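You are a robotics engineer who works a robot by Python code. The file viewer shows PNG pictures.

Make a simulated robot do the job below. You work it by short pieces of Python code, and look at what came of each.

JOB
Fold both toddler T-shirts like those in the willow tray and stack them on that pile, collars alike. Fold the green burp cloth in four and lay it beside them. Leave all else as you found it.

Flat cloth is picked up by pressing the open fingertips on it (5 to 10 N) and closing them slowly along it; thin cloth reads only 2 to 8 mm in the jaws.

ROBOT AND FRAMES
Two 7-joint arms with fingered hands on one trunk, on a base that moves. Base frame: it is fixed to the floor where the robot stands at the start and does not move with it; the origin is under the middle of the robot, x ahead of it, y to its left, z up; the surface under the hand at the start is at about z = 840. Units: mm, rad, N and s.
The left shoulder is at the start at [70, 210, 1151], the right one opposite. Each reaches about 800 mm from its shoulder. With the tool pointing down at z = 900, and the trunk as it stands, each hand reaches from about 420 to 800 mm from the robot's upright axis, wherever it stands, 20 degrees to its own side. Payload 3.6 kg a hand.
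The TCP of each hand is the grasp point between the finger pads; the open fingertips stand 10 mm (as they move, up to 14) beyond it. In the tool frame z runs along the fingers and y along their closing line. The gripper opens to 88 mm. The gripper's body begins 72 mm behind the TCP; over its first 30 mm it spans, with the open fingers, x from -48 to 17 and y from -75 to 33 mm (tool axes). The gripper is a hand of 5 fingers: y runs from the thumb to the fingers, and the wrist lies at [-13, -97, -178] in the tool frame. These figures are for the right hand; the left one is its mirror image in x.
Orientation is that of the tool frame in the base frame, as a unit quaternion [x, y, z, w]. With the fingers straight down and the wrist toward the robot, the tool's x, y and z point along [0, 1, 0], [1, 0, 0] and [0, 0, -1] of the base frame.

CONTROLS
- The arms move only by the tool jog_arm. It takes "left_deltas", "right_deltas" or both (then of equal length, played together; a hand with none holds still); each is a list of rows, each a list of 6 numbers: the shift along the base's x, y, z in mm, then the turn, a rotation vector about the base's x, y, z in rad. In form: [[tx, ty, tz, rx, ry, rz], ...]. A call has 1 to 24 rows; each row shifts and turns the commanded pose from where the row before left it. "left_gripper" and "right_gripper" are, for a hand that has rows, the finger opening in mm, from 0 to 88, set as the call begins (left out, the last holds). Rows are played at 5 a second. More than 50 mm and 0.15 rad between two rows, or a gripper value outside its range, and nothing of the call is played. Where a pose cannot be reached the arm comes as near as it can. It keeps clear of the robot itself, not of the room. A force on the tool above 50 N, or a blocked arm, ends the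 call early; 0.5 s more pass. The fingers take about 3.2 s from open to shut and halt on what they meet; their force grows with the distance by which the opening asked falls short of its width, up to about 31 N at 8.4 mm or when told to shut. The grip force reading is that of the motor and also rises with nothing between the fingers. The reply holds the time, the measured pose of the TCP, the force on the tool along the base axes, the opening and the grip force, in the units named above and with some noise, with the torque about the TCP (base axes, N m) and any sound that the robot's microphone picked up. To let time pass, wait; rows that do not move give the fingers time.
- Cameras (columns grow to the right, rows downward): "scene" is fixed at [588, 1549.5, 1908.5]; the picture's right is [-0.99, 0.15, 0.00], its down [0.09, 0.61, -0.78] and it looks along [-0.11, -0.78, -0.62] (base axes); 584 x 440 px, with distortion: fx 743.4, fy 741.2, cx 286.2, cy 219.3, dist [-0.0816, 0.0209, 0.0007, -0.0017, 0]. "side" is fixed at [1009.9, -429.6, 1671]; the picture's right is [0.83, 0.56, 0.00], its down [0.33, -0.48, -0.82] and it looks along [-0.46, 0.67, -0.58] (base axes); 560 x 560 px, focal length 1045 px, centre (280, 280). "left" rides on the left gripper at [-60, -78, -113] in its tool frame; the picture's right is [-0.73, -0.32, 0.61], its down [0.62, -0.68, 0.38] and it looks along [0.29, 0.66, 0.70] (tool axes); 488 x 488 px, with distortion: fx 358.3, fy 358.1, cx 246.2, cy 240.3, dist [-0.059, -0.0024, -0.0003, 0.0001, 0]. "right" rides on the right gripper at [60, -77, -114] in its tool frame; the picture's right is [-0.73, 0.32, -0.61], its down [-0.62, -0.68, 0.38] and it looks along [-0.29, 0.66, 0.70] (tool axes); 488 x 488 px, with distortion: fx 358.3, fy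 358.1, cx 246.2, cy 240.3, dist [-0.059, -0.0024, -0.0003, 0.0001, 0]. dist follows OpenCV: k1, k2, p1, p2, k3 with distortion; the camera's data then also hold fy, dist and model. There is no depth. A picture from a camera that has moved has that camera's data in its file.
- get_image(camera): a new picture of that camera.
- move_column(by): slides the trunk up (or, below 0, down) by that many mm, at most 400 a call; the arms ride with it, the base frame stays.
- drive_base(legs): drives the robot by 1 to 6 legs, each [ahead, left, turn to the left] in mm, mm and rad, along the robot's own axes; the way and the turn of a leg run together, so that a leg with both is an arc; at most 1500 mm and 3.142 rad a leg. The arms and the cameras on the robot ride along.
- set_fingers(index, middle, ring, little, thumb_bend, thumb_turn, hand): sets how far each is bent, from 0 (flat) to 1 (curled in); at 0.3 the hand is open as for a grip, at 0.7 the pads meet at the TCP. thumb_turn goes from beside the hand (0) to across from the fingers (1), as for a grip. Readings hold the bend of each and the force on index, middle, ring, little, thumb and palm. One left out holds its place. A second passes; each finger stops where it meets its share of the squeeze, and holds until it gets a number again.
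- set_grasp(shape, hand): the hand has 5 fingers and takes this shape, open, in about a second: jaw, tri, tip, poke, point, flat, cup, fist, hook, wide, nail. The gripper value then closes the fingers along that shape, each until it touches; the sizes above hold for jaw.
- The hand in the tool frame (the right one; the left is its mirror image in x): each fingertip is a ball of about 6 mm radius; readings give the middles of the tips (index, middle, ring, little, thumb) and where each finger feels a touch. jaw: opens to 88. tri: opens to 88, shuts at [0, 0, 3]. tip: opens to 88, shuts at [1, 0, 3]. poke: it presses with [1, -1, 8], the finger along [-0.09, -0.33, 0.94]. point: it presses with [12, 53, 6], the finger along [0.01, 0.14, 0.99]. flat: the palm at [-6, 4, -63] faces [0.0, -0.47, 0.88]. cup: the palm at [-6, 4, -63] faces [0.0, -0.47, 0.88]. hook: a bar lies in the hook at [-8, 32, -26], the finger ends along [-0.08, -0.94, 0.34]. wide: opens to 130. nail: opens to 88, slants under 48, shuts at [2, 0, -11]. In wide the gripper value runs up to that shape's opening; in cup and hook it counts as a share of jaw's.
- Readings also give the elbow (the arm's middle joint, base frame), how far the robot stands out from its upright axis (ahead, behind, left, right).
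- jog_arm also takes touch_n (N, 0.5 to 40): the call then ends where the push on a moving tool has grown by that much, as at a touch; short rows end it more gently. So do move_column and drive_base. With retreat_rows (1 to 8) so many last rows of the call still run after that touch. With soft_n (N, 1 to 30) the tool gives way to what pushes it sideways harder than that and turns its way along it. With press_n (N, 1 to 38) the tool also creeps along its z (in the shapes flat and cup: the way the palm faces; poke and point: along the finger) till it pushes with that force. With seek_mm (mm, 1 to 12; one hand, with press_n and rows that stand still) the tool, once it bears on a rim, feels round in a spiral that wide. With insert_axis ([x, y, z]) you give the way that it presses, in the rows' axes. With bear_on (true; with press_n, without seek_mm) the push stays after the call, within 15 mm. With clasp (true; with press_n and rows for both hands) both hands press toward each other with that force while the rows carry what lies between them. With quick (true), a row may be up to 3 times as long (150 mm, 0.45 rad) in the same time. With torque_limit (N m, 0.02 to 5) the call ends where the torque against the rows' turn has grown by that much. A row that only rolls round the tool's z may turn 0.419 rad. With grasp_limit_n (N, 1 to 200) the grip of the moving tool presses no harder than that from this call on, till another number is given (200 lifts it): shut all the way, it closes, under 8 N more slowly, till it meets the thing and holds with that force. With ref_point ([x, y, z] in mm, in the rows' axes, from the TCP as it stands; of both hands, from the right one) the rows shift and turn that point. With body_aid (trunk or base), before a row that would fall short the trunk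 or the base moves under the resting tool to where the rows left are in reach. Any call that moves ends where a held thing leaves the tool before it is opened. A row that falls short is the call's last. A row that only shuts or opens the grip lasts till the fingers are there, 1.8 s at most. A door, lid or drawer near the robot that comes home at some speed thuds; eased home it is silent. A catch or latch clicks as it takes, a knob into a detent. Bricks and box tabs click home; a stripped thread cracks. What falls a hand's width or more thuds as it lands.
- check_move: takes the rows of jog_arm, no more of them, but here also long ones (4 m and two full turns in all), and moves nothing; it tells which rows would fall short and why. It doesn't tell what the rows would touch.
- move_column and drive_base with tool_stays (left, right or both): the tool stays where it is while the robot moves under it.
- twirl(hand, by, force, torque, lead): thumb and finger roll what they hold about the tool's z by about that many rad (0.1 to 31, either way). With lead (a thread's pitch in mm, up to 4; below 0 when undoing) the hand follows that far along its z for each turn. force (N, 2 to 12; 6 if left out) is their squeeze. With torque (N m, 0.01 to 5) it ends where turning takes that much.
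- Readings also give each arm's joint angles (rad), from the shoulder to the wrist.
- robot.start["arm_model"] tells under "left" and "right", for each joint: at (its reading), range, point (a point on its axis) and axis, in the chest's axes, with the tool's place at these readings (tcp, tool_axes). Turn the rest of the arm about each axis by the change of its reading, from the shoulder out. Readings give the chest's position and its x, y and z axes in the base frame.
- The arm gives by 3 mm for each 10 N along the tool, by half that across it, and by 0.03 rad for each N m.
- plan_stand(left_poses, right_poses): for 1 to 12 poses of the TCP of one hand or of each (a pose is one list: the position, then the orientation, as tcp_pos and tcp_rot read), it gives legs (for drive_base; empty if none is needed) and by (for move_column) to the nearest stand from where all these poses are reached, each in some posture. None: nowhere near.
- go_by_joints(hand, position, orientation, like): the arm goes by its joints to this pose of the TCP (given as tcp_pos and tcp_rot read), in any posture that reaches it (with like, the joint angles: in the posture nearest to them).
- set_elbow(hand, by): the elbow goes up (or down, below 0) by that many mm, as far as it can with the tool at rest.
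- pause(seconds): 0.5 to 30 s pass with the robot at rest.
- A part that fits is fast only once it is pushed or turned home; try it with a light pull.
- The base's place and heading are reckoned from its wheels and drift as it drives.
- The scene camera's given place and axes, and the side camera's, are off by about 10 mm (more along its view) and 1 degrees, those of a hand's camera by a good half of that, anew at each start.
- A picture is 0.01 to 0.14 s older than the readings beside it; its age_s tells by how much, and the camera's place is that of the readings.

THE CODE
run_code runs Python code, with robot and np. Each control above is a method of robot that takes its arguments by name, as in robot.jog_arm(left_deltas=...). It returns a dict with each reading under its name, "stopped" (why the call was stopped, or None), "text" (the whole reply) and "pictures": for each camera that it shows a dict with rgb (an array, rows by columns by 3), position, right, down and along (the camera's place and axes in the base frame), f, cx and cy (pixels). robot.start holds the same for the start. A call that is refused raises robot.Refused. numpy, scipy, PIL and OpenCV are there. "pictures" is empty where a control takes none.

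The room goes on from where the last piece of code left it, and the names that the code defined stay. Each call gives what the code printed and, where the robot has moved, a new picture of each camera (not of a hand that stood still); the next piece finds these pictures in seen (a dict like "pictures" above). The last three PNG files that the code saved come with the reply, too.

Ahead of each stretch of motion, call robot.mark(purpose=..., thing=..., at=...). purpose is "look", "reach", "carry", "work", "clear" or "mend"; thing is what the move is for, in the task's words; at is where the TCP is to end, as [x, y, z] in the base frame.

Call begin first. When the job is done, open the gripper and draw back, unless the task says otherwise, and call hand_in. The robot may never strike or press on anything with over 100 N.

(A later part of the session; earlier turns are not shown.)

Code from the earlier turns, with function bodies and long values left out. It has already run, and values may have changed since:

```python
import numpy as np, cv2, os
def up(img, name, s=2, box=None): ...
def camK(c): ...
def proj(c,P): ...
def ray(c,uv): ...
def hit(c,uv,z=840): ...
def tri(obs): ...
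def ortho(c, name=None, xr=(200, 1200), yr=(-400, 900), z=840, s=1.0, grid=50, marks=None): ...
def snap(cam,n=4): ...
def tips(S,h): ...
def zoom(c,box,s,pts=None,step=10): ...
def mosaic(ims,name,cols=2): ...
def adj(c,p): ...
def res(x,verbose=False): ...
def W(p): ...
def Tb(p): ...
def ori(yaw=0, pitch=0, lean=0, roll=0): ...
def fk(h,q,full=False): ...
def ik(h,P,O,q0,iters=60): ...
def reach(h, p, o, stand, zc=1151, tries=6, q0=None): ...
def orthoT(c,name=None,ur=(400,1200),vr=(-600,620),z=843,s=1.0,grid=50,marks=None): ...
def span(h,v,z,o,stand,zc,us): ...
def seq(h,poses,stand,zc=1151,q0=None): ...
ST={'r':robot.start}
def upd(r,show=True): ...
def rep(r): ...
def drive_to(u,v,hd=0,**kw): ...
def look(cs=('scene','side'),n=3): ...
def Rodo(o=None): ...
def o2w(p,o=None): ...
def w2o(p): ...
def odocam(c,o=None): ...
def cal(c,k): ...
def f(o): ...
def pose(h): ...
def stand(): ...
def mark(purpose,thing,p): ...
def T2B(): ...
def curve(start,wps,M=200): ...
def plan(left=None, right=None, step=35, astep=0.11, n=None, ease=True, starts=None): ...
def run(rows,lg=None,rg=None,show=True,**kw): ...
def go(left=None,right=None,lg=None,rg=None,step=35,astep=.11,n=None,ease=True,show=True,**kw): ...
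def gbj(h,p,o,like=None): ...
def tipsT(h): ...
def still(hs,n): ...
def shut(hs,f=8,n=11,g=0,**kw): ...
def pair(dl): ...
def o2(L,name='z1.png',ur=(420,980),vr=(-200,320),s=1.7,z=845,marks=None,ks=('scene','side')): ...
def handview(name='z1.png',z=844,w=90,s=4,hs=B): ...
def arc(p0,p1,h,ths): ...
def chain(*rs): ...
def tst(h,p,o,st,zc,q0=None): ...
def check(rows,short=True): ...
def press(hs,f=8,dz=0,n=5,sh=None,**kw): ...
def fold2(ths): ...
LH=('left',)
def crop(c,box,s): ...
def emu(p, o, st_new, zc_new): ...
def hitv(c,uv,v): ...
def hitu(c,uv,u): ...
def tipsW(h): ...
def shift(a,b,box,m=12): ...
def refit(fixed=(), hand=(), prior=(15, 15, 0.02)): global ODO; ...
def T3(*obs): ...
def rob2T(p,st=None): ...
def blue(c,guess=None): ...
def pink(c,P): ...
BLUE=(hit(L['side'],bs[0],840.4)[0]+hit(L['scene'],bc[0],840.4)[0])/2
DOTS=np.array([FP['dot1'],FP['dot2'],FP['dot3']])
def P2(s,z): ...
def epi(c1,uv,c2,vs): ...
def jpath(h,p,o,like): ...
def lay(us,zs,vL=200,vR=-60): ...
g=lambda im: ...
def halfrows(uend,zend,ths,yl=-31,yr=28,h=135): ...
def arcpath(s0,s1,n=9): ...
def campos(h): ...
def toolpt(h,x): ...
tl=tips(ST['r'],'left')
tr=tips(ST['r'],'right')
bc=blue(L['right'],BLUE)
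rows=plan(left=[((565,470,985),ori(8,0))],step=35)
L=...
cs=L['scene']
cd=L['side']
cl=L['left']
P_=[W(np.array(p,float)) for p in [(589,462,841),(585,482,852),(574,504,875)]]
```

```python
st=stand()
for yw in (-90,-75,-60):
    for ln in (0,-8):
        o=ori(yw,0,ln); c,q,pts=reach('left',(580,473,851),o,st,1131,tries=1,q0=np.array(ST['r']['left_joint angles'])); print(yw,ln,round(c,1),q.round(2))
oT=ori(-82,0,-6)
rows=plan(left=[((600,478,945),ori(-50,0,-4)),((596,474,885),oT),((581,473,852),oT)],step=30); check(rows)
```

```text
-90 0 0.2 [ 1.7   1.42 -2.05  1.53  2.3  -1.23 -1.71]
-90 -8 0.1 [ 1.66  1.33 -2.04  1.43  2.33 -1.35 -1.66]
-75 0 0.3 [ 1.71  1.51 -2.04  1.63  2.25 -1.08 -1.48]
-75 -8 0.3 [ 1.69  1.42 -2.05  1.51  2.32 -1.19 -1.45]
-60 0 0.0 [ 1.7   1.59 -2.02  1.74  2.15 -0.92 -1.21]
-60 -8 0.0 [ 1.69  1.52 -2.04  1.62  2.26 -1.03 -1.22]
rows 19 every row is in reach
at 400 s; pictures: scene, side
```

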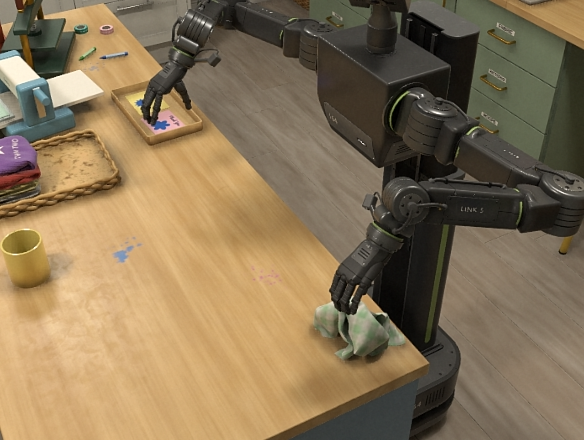

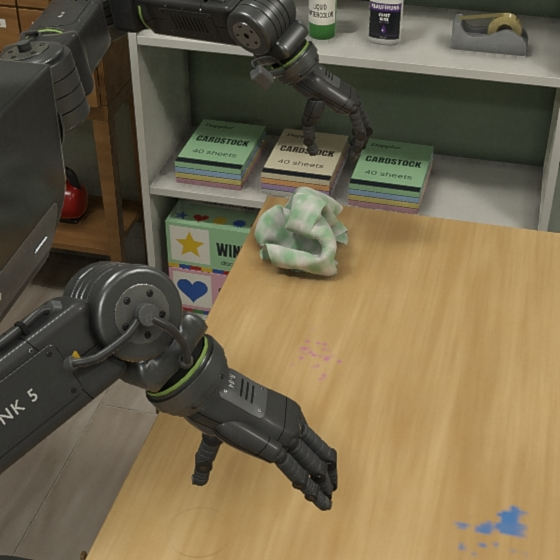

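```python
oT=ori(-90,0,-6)
rows=plan(left=[((600,478,948),ori(-55,0,-4)),((597,474,888),oT)],step=30,astep=.13)
if check(rows):
    mark('reach','green burp cloth',(597,474,888))
    run(rows,lg=28)
    L=look(('scene','side','left'),4); cs=L['scene']; cd=L['side']; cl=L['left']
    mosaic([zoom(cl,(180,170,420,410),3.8,proj(cl,np.array(P_)),20),orthoT(cl,None,(510,650),(410,550),846,6.5,20,marks=tipsT('left'))],'z1.png')
```

```text
rows 16 every row is in reach
t 406.0 stopped: None stand [175.   56.4   0.2] chest z 1131.9
  left [596.3 474.7 888.1] y [ 0.01 -1.    0.  ] z [-0.1  -0.01 -0.99] open 26.5 grip 0.0 F [-1.   0.6  0.2] ff [0.1, 0.1, 0.1, 0.1, 0.0, 0.0] q [ 1.72  1.35 -1.97  1.43  2.3  -1.41 -1.61]
  right [ 629.4 -190.2 1040.5] y [0.98 0.17 0.  ] z [ 0.  0. -1.] open 81.9 grip 0.1 F [0.2 0.2 0.8] ff [0.0, 0.0, 0.1, 0.0, 0.1, 0.0] q [ 1.65  1.31 -1.33  2.27  1.32 -1.35  0.82]
at 408 s; pictures: scene, left, side, z1.png
```

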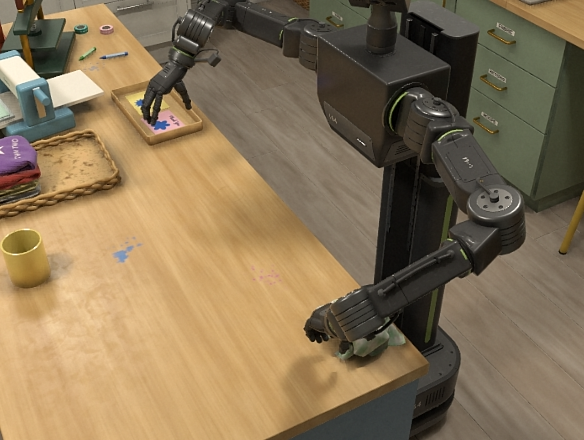

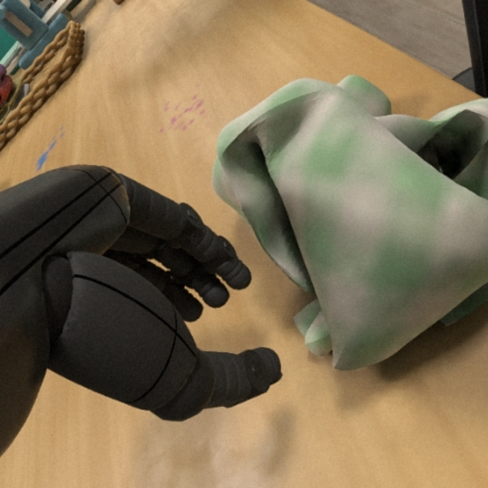

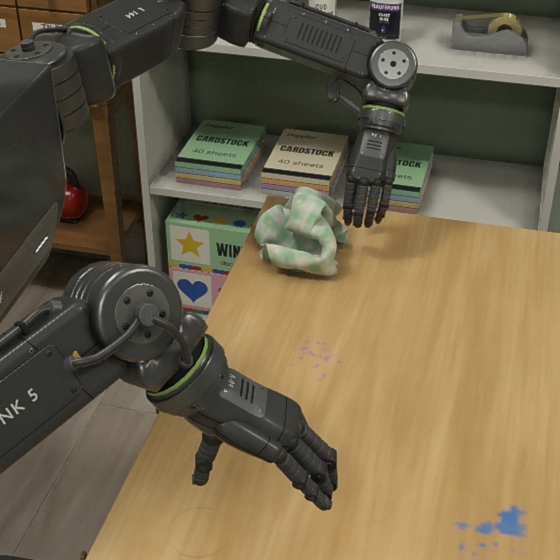

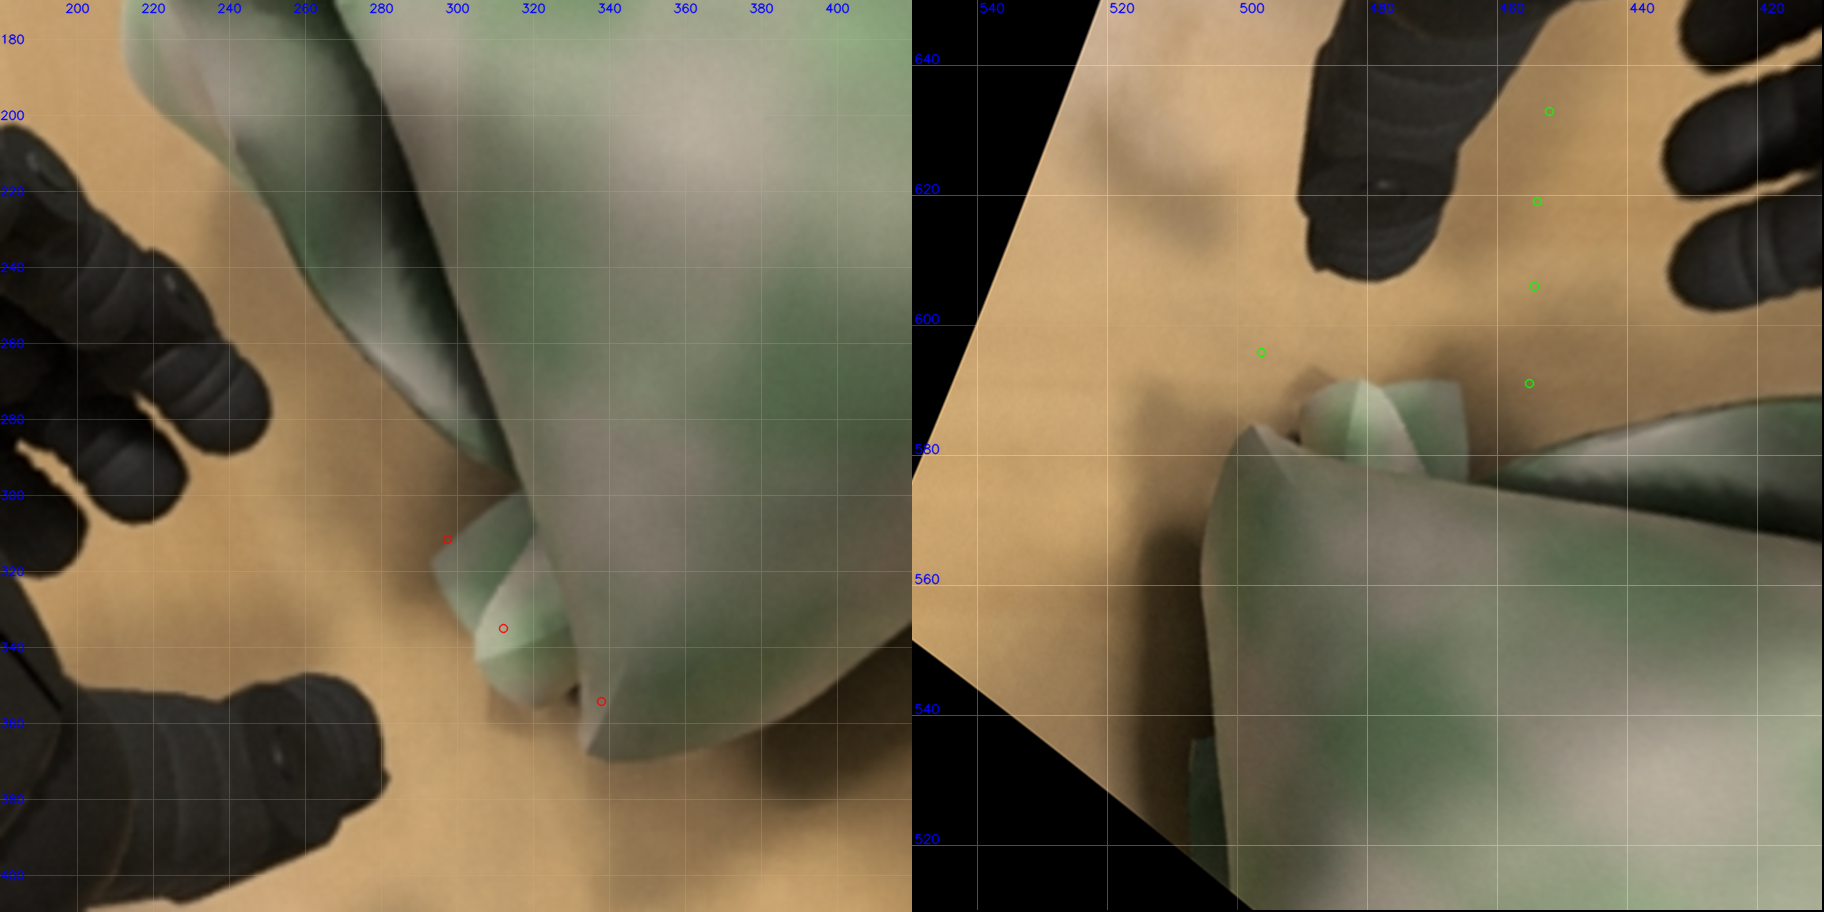

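```python
oT=ori(-90,0,-4)
rows=plan(left=[((594,477,863),oT),((579,477,856),oT)],step=14)
if check(rows):
    mark('reach','green burp cloth',(579,477,851))
    run(rows,show=False)
    press(LH,6,4,5)
    if Tb(ST['r']['left_ft_force'])[2]>3.5: shut(LH,6,6)
    L=look(('scene','side','left'),2); cl=L['left']
    mosaic([crop(cl,(150,150,450,450),3),g(crop(L['side'],(290,170,390,270),9))],'z1.png')
```

```text
rows 6 every row is in reach
t 412.7 stopped: None stand [175.   56.4   0.2] chest z 1131.9
  left [579.3 475.5 849.8] y [ 0. -1. -0.] z [-0.07  0.   -1.  ] open 27.3 grip 0.0 F [-1.  -0.6  6.6] ff [0.0, 5.8, 0.0, 0.0, 0.0, 0.0] q [ 1.62  1.39 -1.97  1.48  2.29 -1.31 -1.68]
  right [ 629.2 -191.  1040.2] y [ 0.98  0.17 -0.  ] z [-0.  0. -1.] open 81.9 grip 0.1 F [0.8 0.6 0.7] ff [0.0, 0.1, 0.0, 0.0, 0.0, 0.1] q [ 1.65  1.31 -1.33  2.27  1.32 -1.35  0.82]
t 416.1 stopped: None stand [175.   56.4   0.2] chest z 1131.9
  left [579.5 476.2 849.4] y [ 0. -1. -0.] z [-0.07  0.   -1.  ] open 0.0 grip 30.8 F [-3.4  1.5  8.2] ff [0.9, 0.1, 0.1, 0.0, 0.1, 0.1] q [ 1.62  1.39 -1.97  1.48  2.28 -1.31 -1.68]
  right [ 629.2 -190.7 1040.5] y [ 0.98  0.17 -0.  ] z [-0.  0. -1.] open 81.9 grip 0.0 F [0.5 0.7 0.6] ff [0.1, 0.1, 0.0, 0.1, 0.0, 0.0] q [ 1.65  1.31 -1.33  2.27  1.32 -1.35  0.82]
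at 417 s; pictures: scene, left, side, z1.png
```

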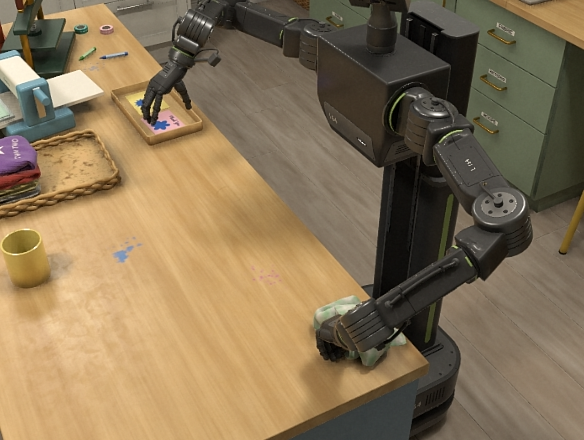

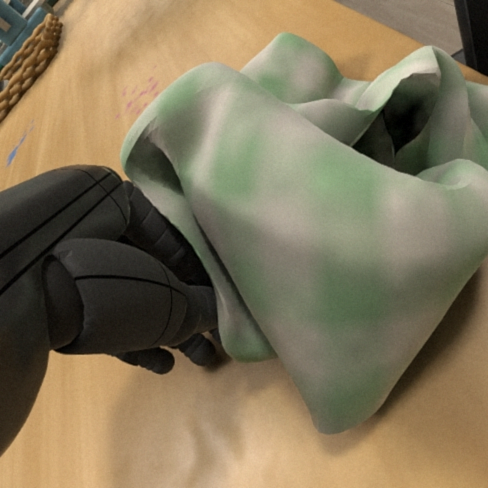

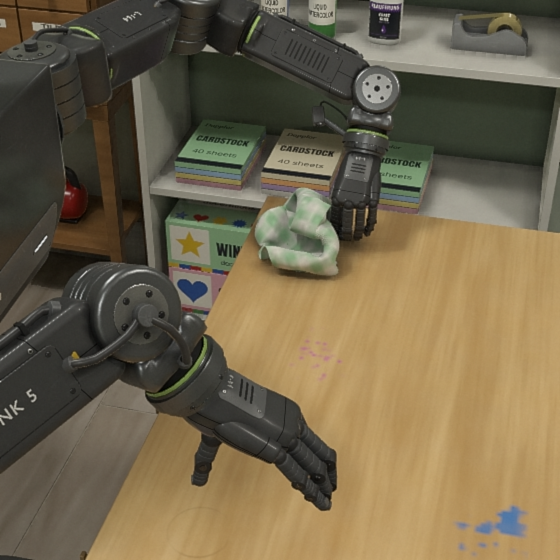

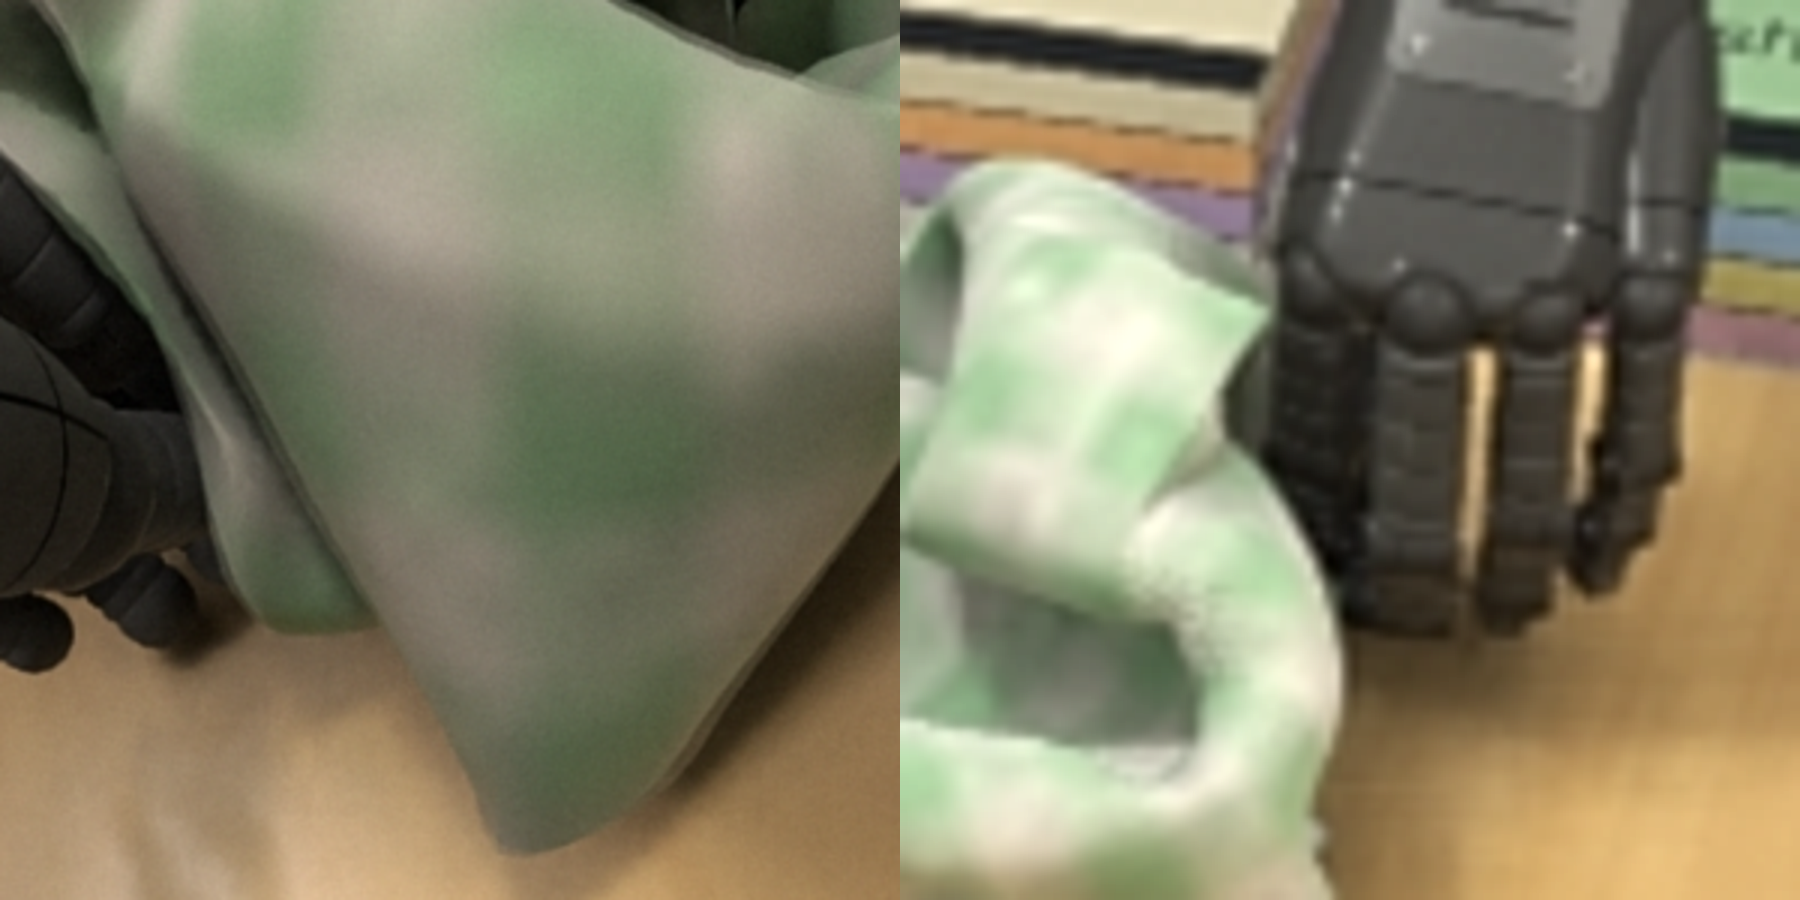

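```python
rows=plan(left=[((600,470,872),ori(-86,0,0)),((650,425,960),ori(-62,0,0))],step=26)
if check(rows):
    mark('work','green burp cloth',(650,425,960))
    run(rows)
```

```text
rows 8 every row is in reach
t 421.1 stopped: None stand [175.   56.4   0.2] chest z 1131.9
  left [649.6 425.1 957.9] y [ 0.47 -0.89 -0.  ] z [ 0.  0. -1.] open 0.0 grip 31.0 F [-0.1 -0.1 -0.3] ff [0.0, 0.0, 0.0, 0.0, 0.0, 0.0] q [ 1.8   1.4  -1.81  1.68  2.11 -1.12 -0.94]
  right [ 629.5 -190.3 1040.4] y [ 0.98  0.17 -0.  ] z [-0.  0. -1.] open 81.9 grip 0.0 F [0.7 0.5 0.3] ff [0.0, 0.0, 0.0, 0.0, 0.1, 0.0] q [ 1.65  1.31 -1.33  2.27  1.32 -1.35  0.82]
at 421 s; pictures: scene, left, side
```

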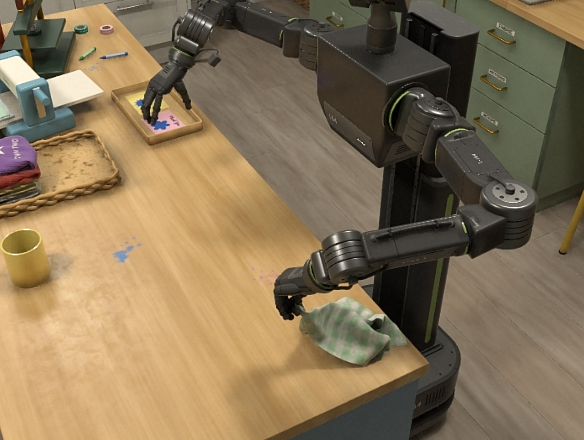

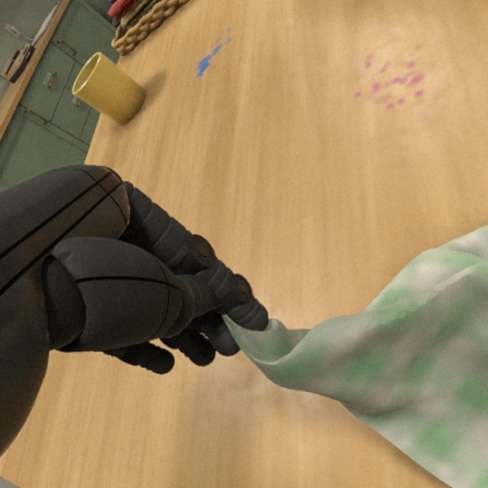

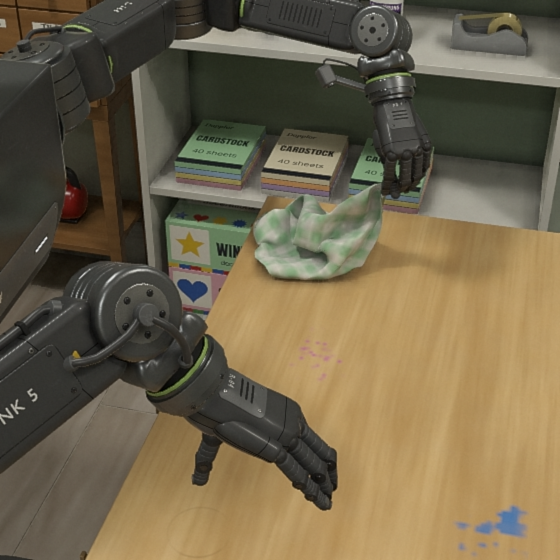

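```python
L=look(('scene','side','left'),3); cl=L['left']
mosaic([g(crop(cl,(150,220,350,420),4.5)),g(crop(L['side'],(350,140,440,230),10))],'z1.png')
print(ST['r']['left_fingertips'],ST['r']['left_bend'])
```

```text
[[-4.6, -4.8, 0.5], [8.7, -5.4, 0.4], [23.4, -1.3, 1.3], [36.1, 0.5, -9.8], [2.5, 15.7, -3.8]] [0.73, 0.74, 0.72, 0.72, 0.7, 1.0]
at 424 s; pictures: z1.png
```

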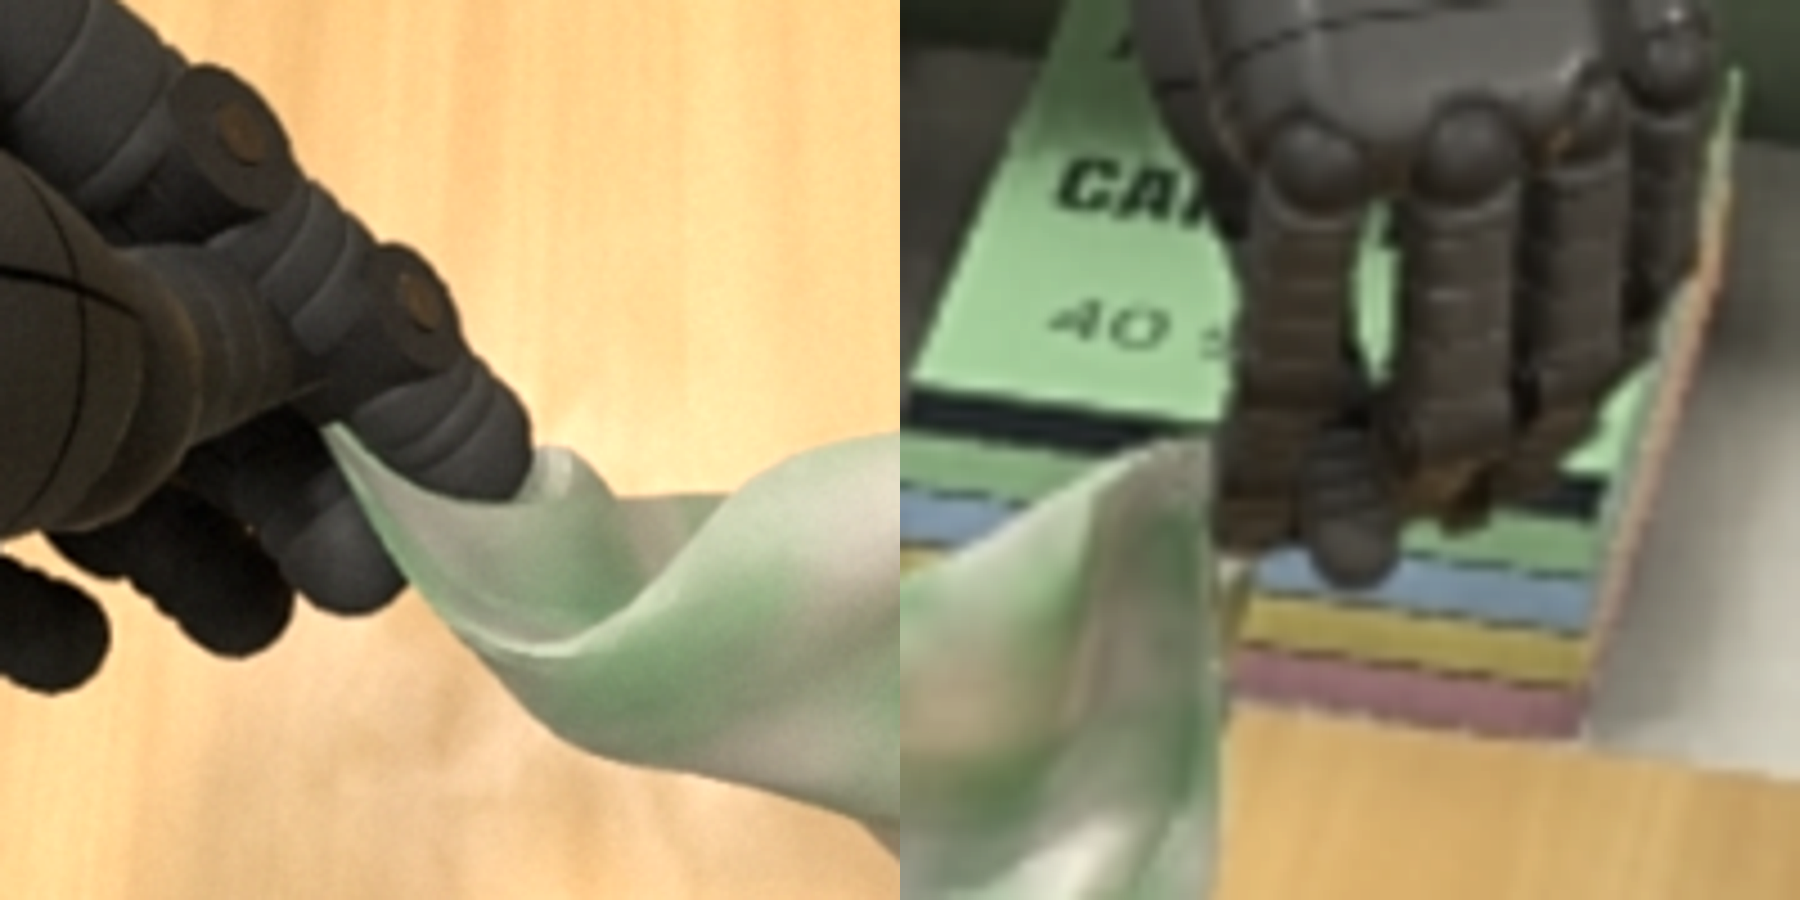

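```python
rows=plan(left=[((660,345,1075),ori(-42,20)),((665,230,1190),ori(-25,42))],step=28)
if check(rows):
    mark('work','green burp cloth',(665,230,1190))
    run(rows)
    L=look(('scene','side','left','right'),3)
```

```text
rows 14 every row is in reach
t 429.8 stopped: None stand [175.   56.4   0.2] chest z 1131.7
  left [ 665.6  230.2 1190.6] y [ 0.68 -0.31  0.67] z [ 0.61 -0.28 -0.74] open 0.0 grip 30.9 F [-0.1  0.1  0.4] ff [0.0, 0.0, 0.0, 0.1, 0.0, 0.1] q [ 2.09  1.32 -1.63  2.35  0.96 -0.76  1.02]
  right [ 629.5 -190.6 1040.4] y [ 0.98  0.17 -0.  ] z [-0.  0. -1.] open 81.9 grip 0.1 F [0.9 0.5 0.3] ff [0.0, 0.0, 0.0, 0.1, 0.1, 0.1] q [ 1.65  1.31 -1.33  2.27  1.32 -1.35  0.82]
at 432 s; pictures: scene, left, side
```

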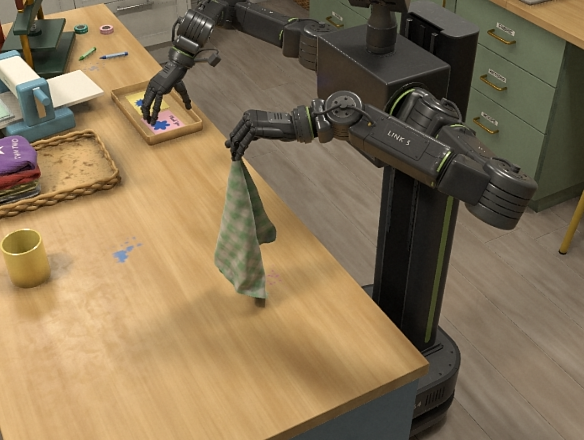

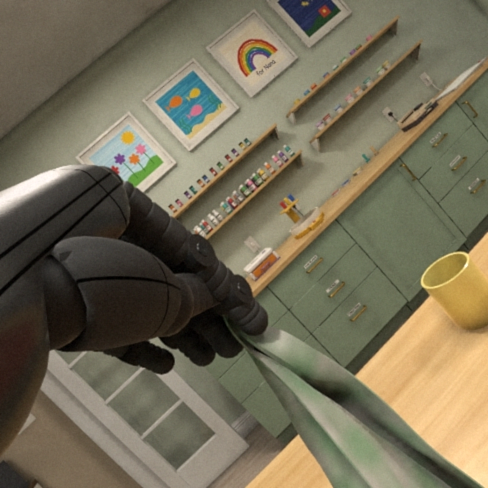

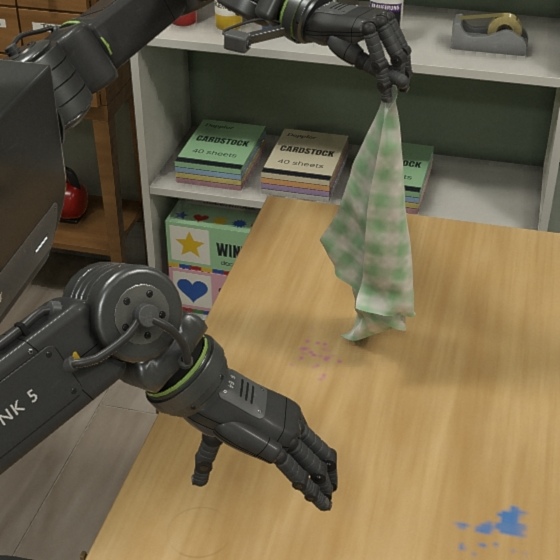

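```python
cs=L['scene']; cd=L['side']
mosaic([g(zoom(cs,(200,145,295,315),6.5)),g(zoom(cd,(305,85,430,355),4.09))],'z1.png')
```

```text
at 432 s; pictures: z1.png
```

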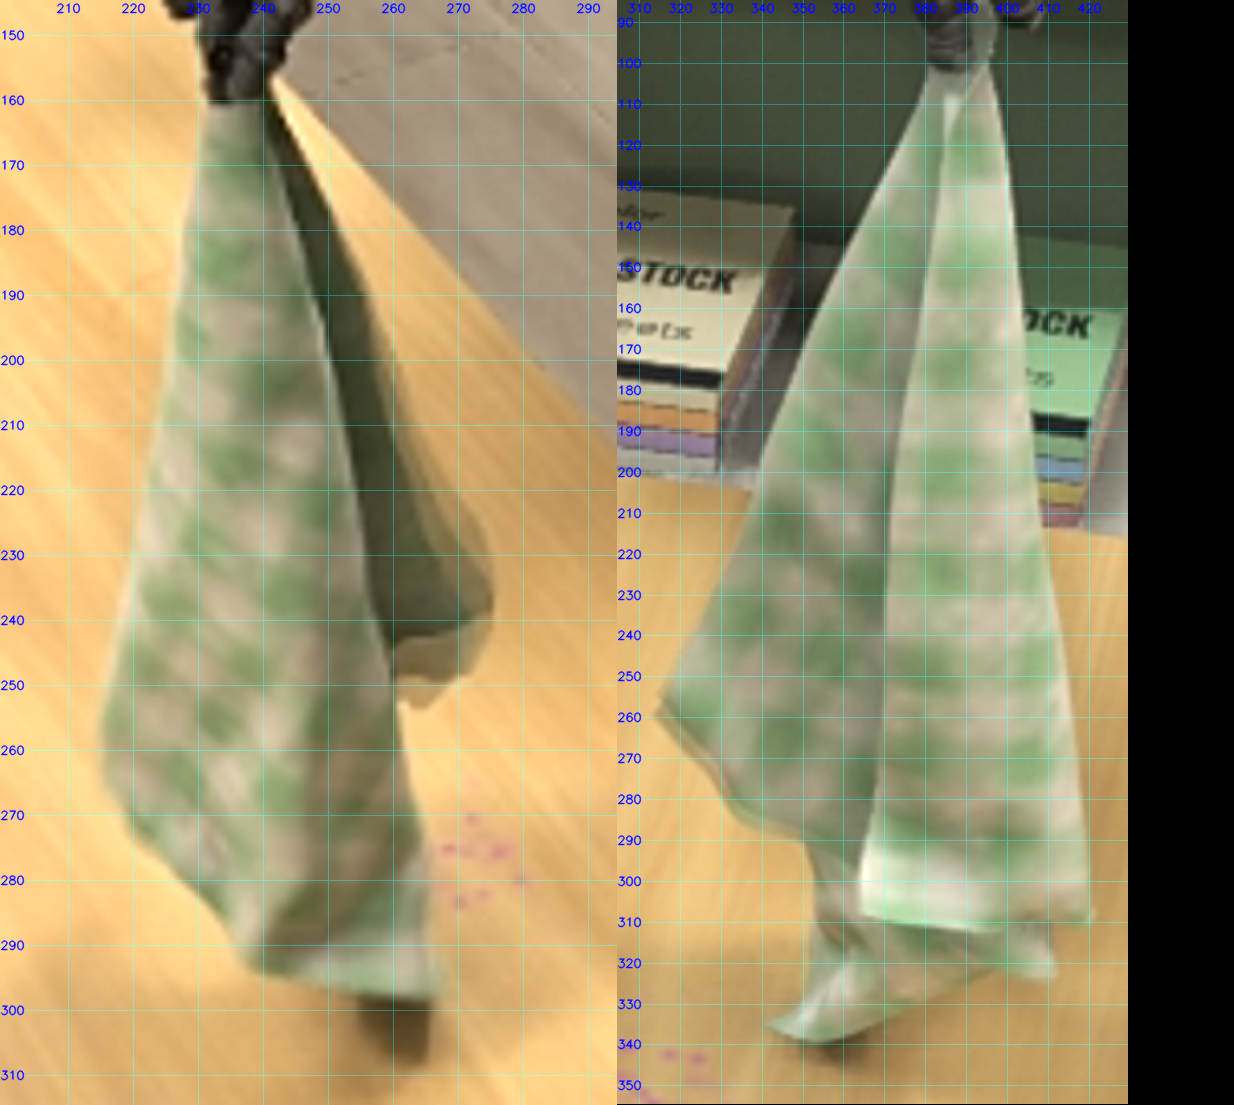

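```python
La=look(('scene','side'),1)
L=look(('scene','side'),1)
print(np.abs(La['side']['rgb'].astype(int)-L['side']['rgb'])[200:340,310:425].mean())
cs=L['scene']; cd=L['side']
mosaic([g(zoom(cs,(200,195,295,315),8.5)),g(zoom(cd,(305,215,430,355),7.28))],'z1.png')
```

```text
2.354761904761905
at 436 s; pictures: z1.png
```

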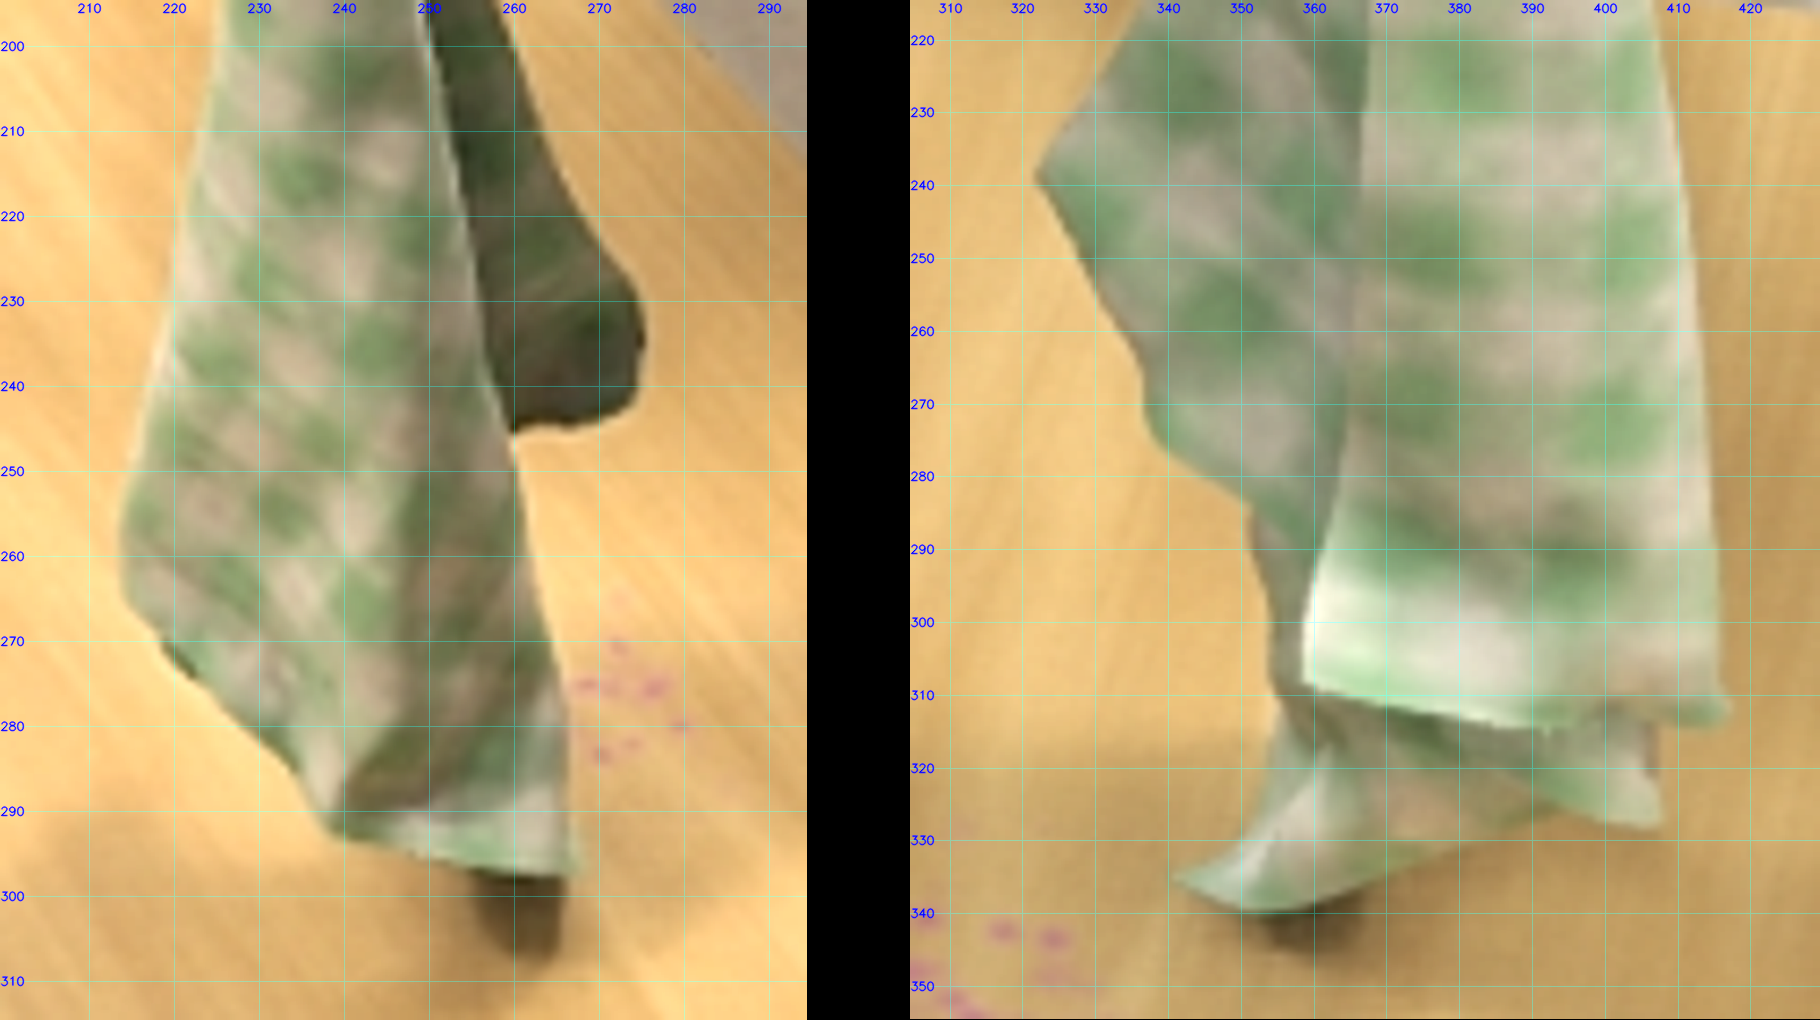

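```python
print('D',T3((cs,(267.5,297.5)),(cd,(341,335))))
for s_ in [(275.5,234),(274,242),(260,245.5)]:
    print(s_,[ (d_,T3((cs,s_),(cd,d_))) for d_ in [(322,238),(338,274),(352,284),(358,308)]])
for s_ in [(214,262),(220,272),(238,292)]:
    print(s_,[ (d_,T3((cs,s_),(cd,d_))) for d_ in [(417,313),(407,328),(393,315)]])
H_=pose('left')[0]
for v in (130,150,170,190,210,230):
    p=hitv(cd,[(358,308)],v)[0]; print('A?',p.round(),round(np.linalg.norm(p-H_)),proj(cs,W(p)).round())
for v in (170,200,230,260,290):
    p=hitv(cd,[(322,238)],v)[0]; print('B?',p.round(),round(np.linalg.norm(p-H_)),proj(cs,W(p)).round())
```

```text
D ([621.0, 262.0, 835.0], [2.9, 2.9])
(275.5, 234) [((322, 238), ([594.0, 251.0, 985.0], [2.3, 2.3])), ((338, 274), ([602.0, 230.0, 960.0], [16.6, 16.6])), ((352, 284), ([610.0, 227.0, 956.0], [26.7, 26.7])), ((358, 308), ([612.0, 211.0, 939.0], [36.8, 36.8]))]
(274, 242) [((322, 238), ([597.0, 260.0, 977.0], [7.7, 7.7])), ((338, 274), ([605.0, 239.0, 951.0], [11.2, 11.2])), ((352, 284), ([613.0, 236.0, 946.0], [21.4, 21.4])), ((358, 308), ([615.0, 220.0, 929.0], [31.5, 31.5]))]
(260, 245.5) [((322, 238), ([611.0, 252.0, 977.0], [21.0, 21.0])), ((338, 274), ([618.0, 231.0, 951.0], [2.4, 2.4])), ((352, 284), ([627.0, 228.0, 946.0], [7.6, 7.6])), ((358, 308), ([629.0, 212.0, 928.0], [17.5, 17.5]))]
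(214, 262) [((417, 313), ([713.0, 208.0, 929.0], [1.2, 1.2])), ((407, 328), ([706.0, 193.0, 915.0], [0.4, 0.4])), ((393, 315), ([698.0, 200.0, 923.0], [10.8, 10.8]))]
(220, 272) [((417, 313), ([711.0, 226.0, 915.0], [2.3, 2.3])), ((407, 328), ([704.0, 212.0, 901.0], [0.7, 0.7])), ((393, 315), ([695.0, 218.0, 909.0], [10.0, 10.0]))]
(238, 292) [((417, 313), ([701.0, 268.0, 886.0], [9.7, 9.7])), ((407, 328), ([693.0, 254.0, 871.0], [8.1, 8.1])), ((393, 315), ([685.0, 260.0, 880.0], [3.0, 3.0]))]
A? [656. 130. 983.] 231 [[221. 211.]]
A? [653. 150. 968.] 237 [[227. 222.]]
A? [651. 170. 952.] 246 [[233. 233.]]
A? [648. 190. 937.] 257 [[239. 243.]]
A? [645. 210. 922.] 270 [[245. 254.]]
A? [642. 230. 907.] 285 [[251. 265.]]
B? [ 607.  170. 1040.] 172 [[251. 191.]]
B? [ 602.  200. 1020.] 184 [[260. 206.]]
B? [ 596.  230. 1000.] 203 [[270. 222.]]
B? [591. 260. 980.] 225 [[280. 237.]]
B? [585. 290. 960.] 251 [[290. 253.]]
at 436 s; pictures: none, as the robot has not moved
```

```python
oS=ori(-27,0,68)
rows=plan(left=[((660,175,1218),ori(18,42))],right=[((625,15,1010),oS)],step=25,astep=.09)
if check(rows):
    mark('reach','green burp cloth',(625,15,1010))
    run(rows,rg=40)
```

```text
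rows 18 right hand would fall short: row 12, 13, 14, 15, 16, 18 (row 12: joint 4 at its end (1 is at the shoulder); short by 11.0 mm and 0.07 rad; the last pose is in reach with the trunk moved by 50.0 mm; with body_aid the robot looks for a place from which the rows are in reach)
at 438 s; pictures: scene, side
```

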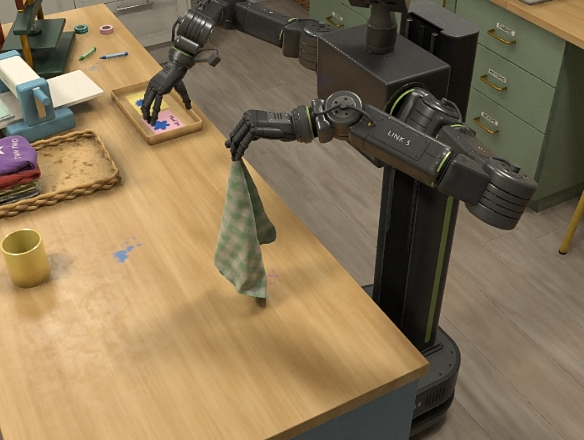

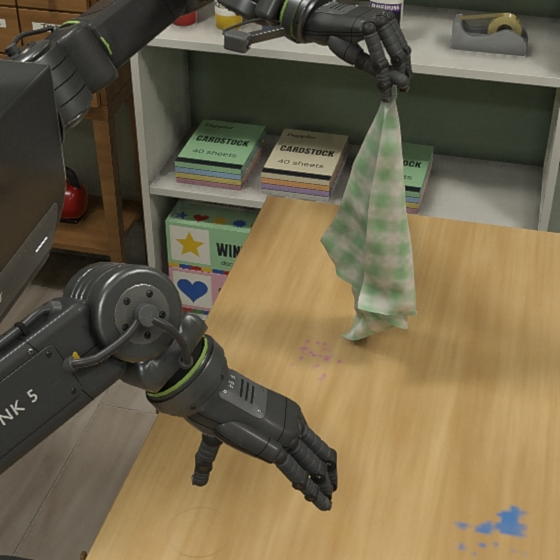

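```python
La=look(('side',),1); L=look(('scene','side','right'),1)
print(np.abs(La['side']['rgb'].astype(int)-L['side']['rgb'])[200:340,310:425].mean())
cs=L['scene']; cd=L['side']; cr=L['right']
mosaic([g(zoom(cs,(170,170,290,300),7)),g(zoom(cd,(290,200,450,380),5.05))],'z1.png')
mosaic([zoom(cr,(0,0,488,488),2,None,20)],'z2.png',1)
```

```text
1.5125258799171843
at 440 s; pictures: z1.png, z2.png
```

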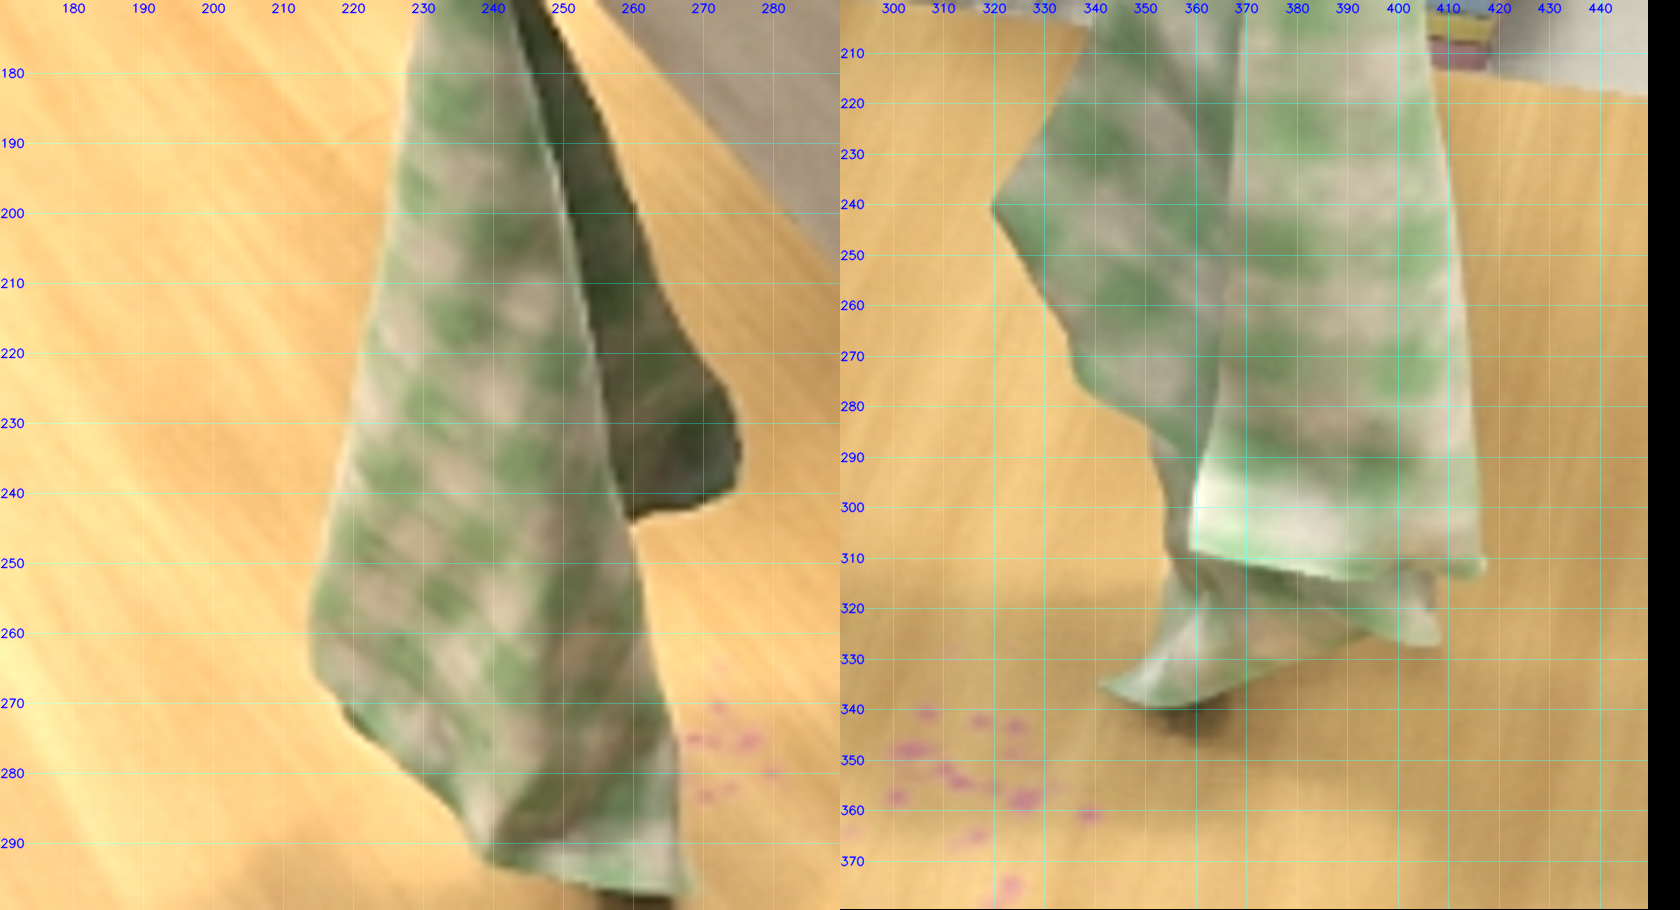

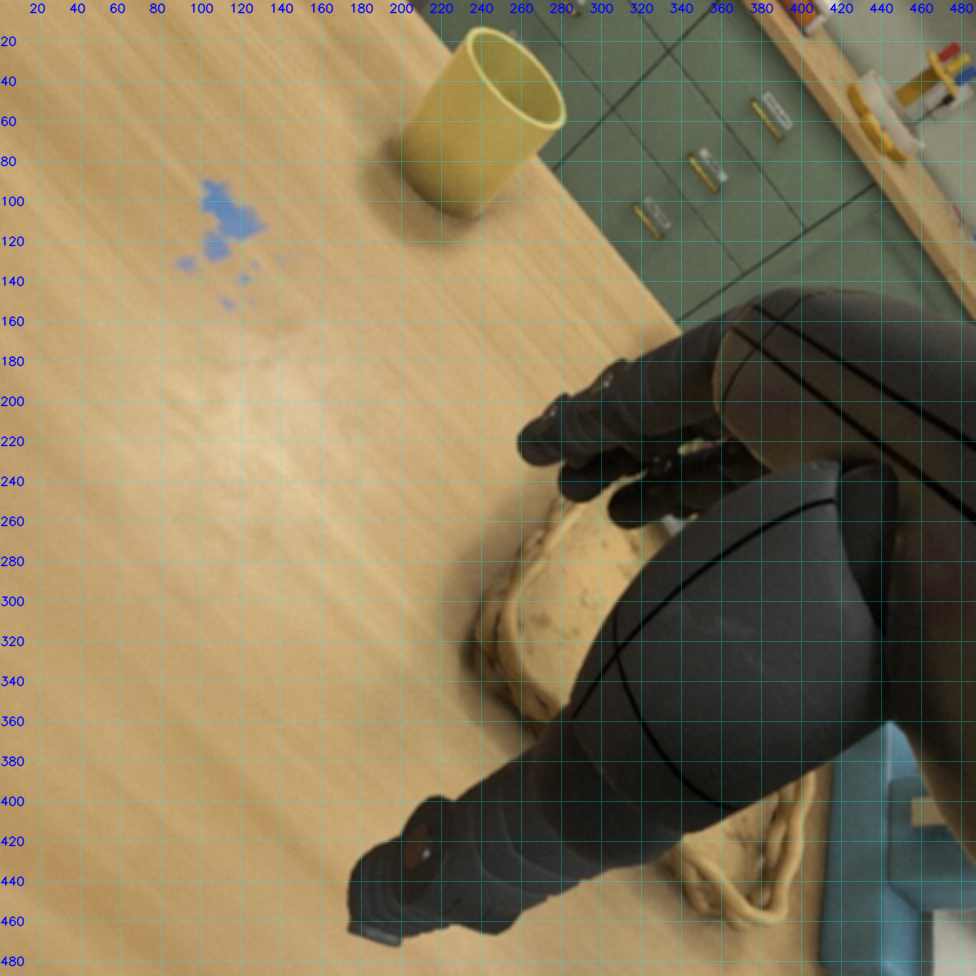

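```python
rows=plan(left=[((720,175,1218),ori(18,42))],right=[((685,15,1010),oS)],step=25,astep=.09)
if check(rows):
    mark('reach','green burp cloth',(685,15,1010))
    run(rows,rg=40)
```

```text
rows 18 every row is in reach
t 446.0 stopped: None stand [175.   56.4   0.2] chest z 1132.1
  left [ 720.3  174.2 1217.3] y [0.71 0.23 0.67] z [ 0.63  0.21 -0.74] open 0.0 grip 30.6 F [ 1.1 -1.2 -0.1] ff [0.1, 0.0, 0.0, 0.0, 0.0, 0.0] q [ 2.63  0.43 -2.19  2.09  0.99 -1.41  1.93]
  right [ 685.2   13.7 1009.7] y [ 0.89 -0.46 -0.  ] z [ 0.42  0.83 -0.37] open 40.6 grip 0.0 F [-2.4  3.1  0.8] ff [0.0, 0.0, 0.0, 0.0, 0.1, 0.1] q [ 1.04  0.88 -1.25  2.35  0.13 -1.07  2.54]
at 446 s; pictures: scene, right, left, side
```

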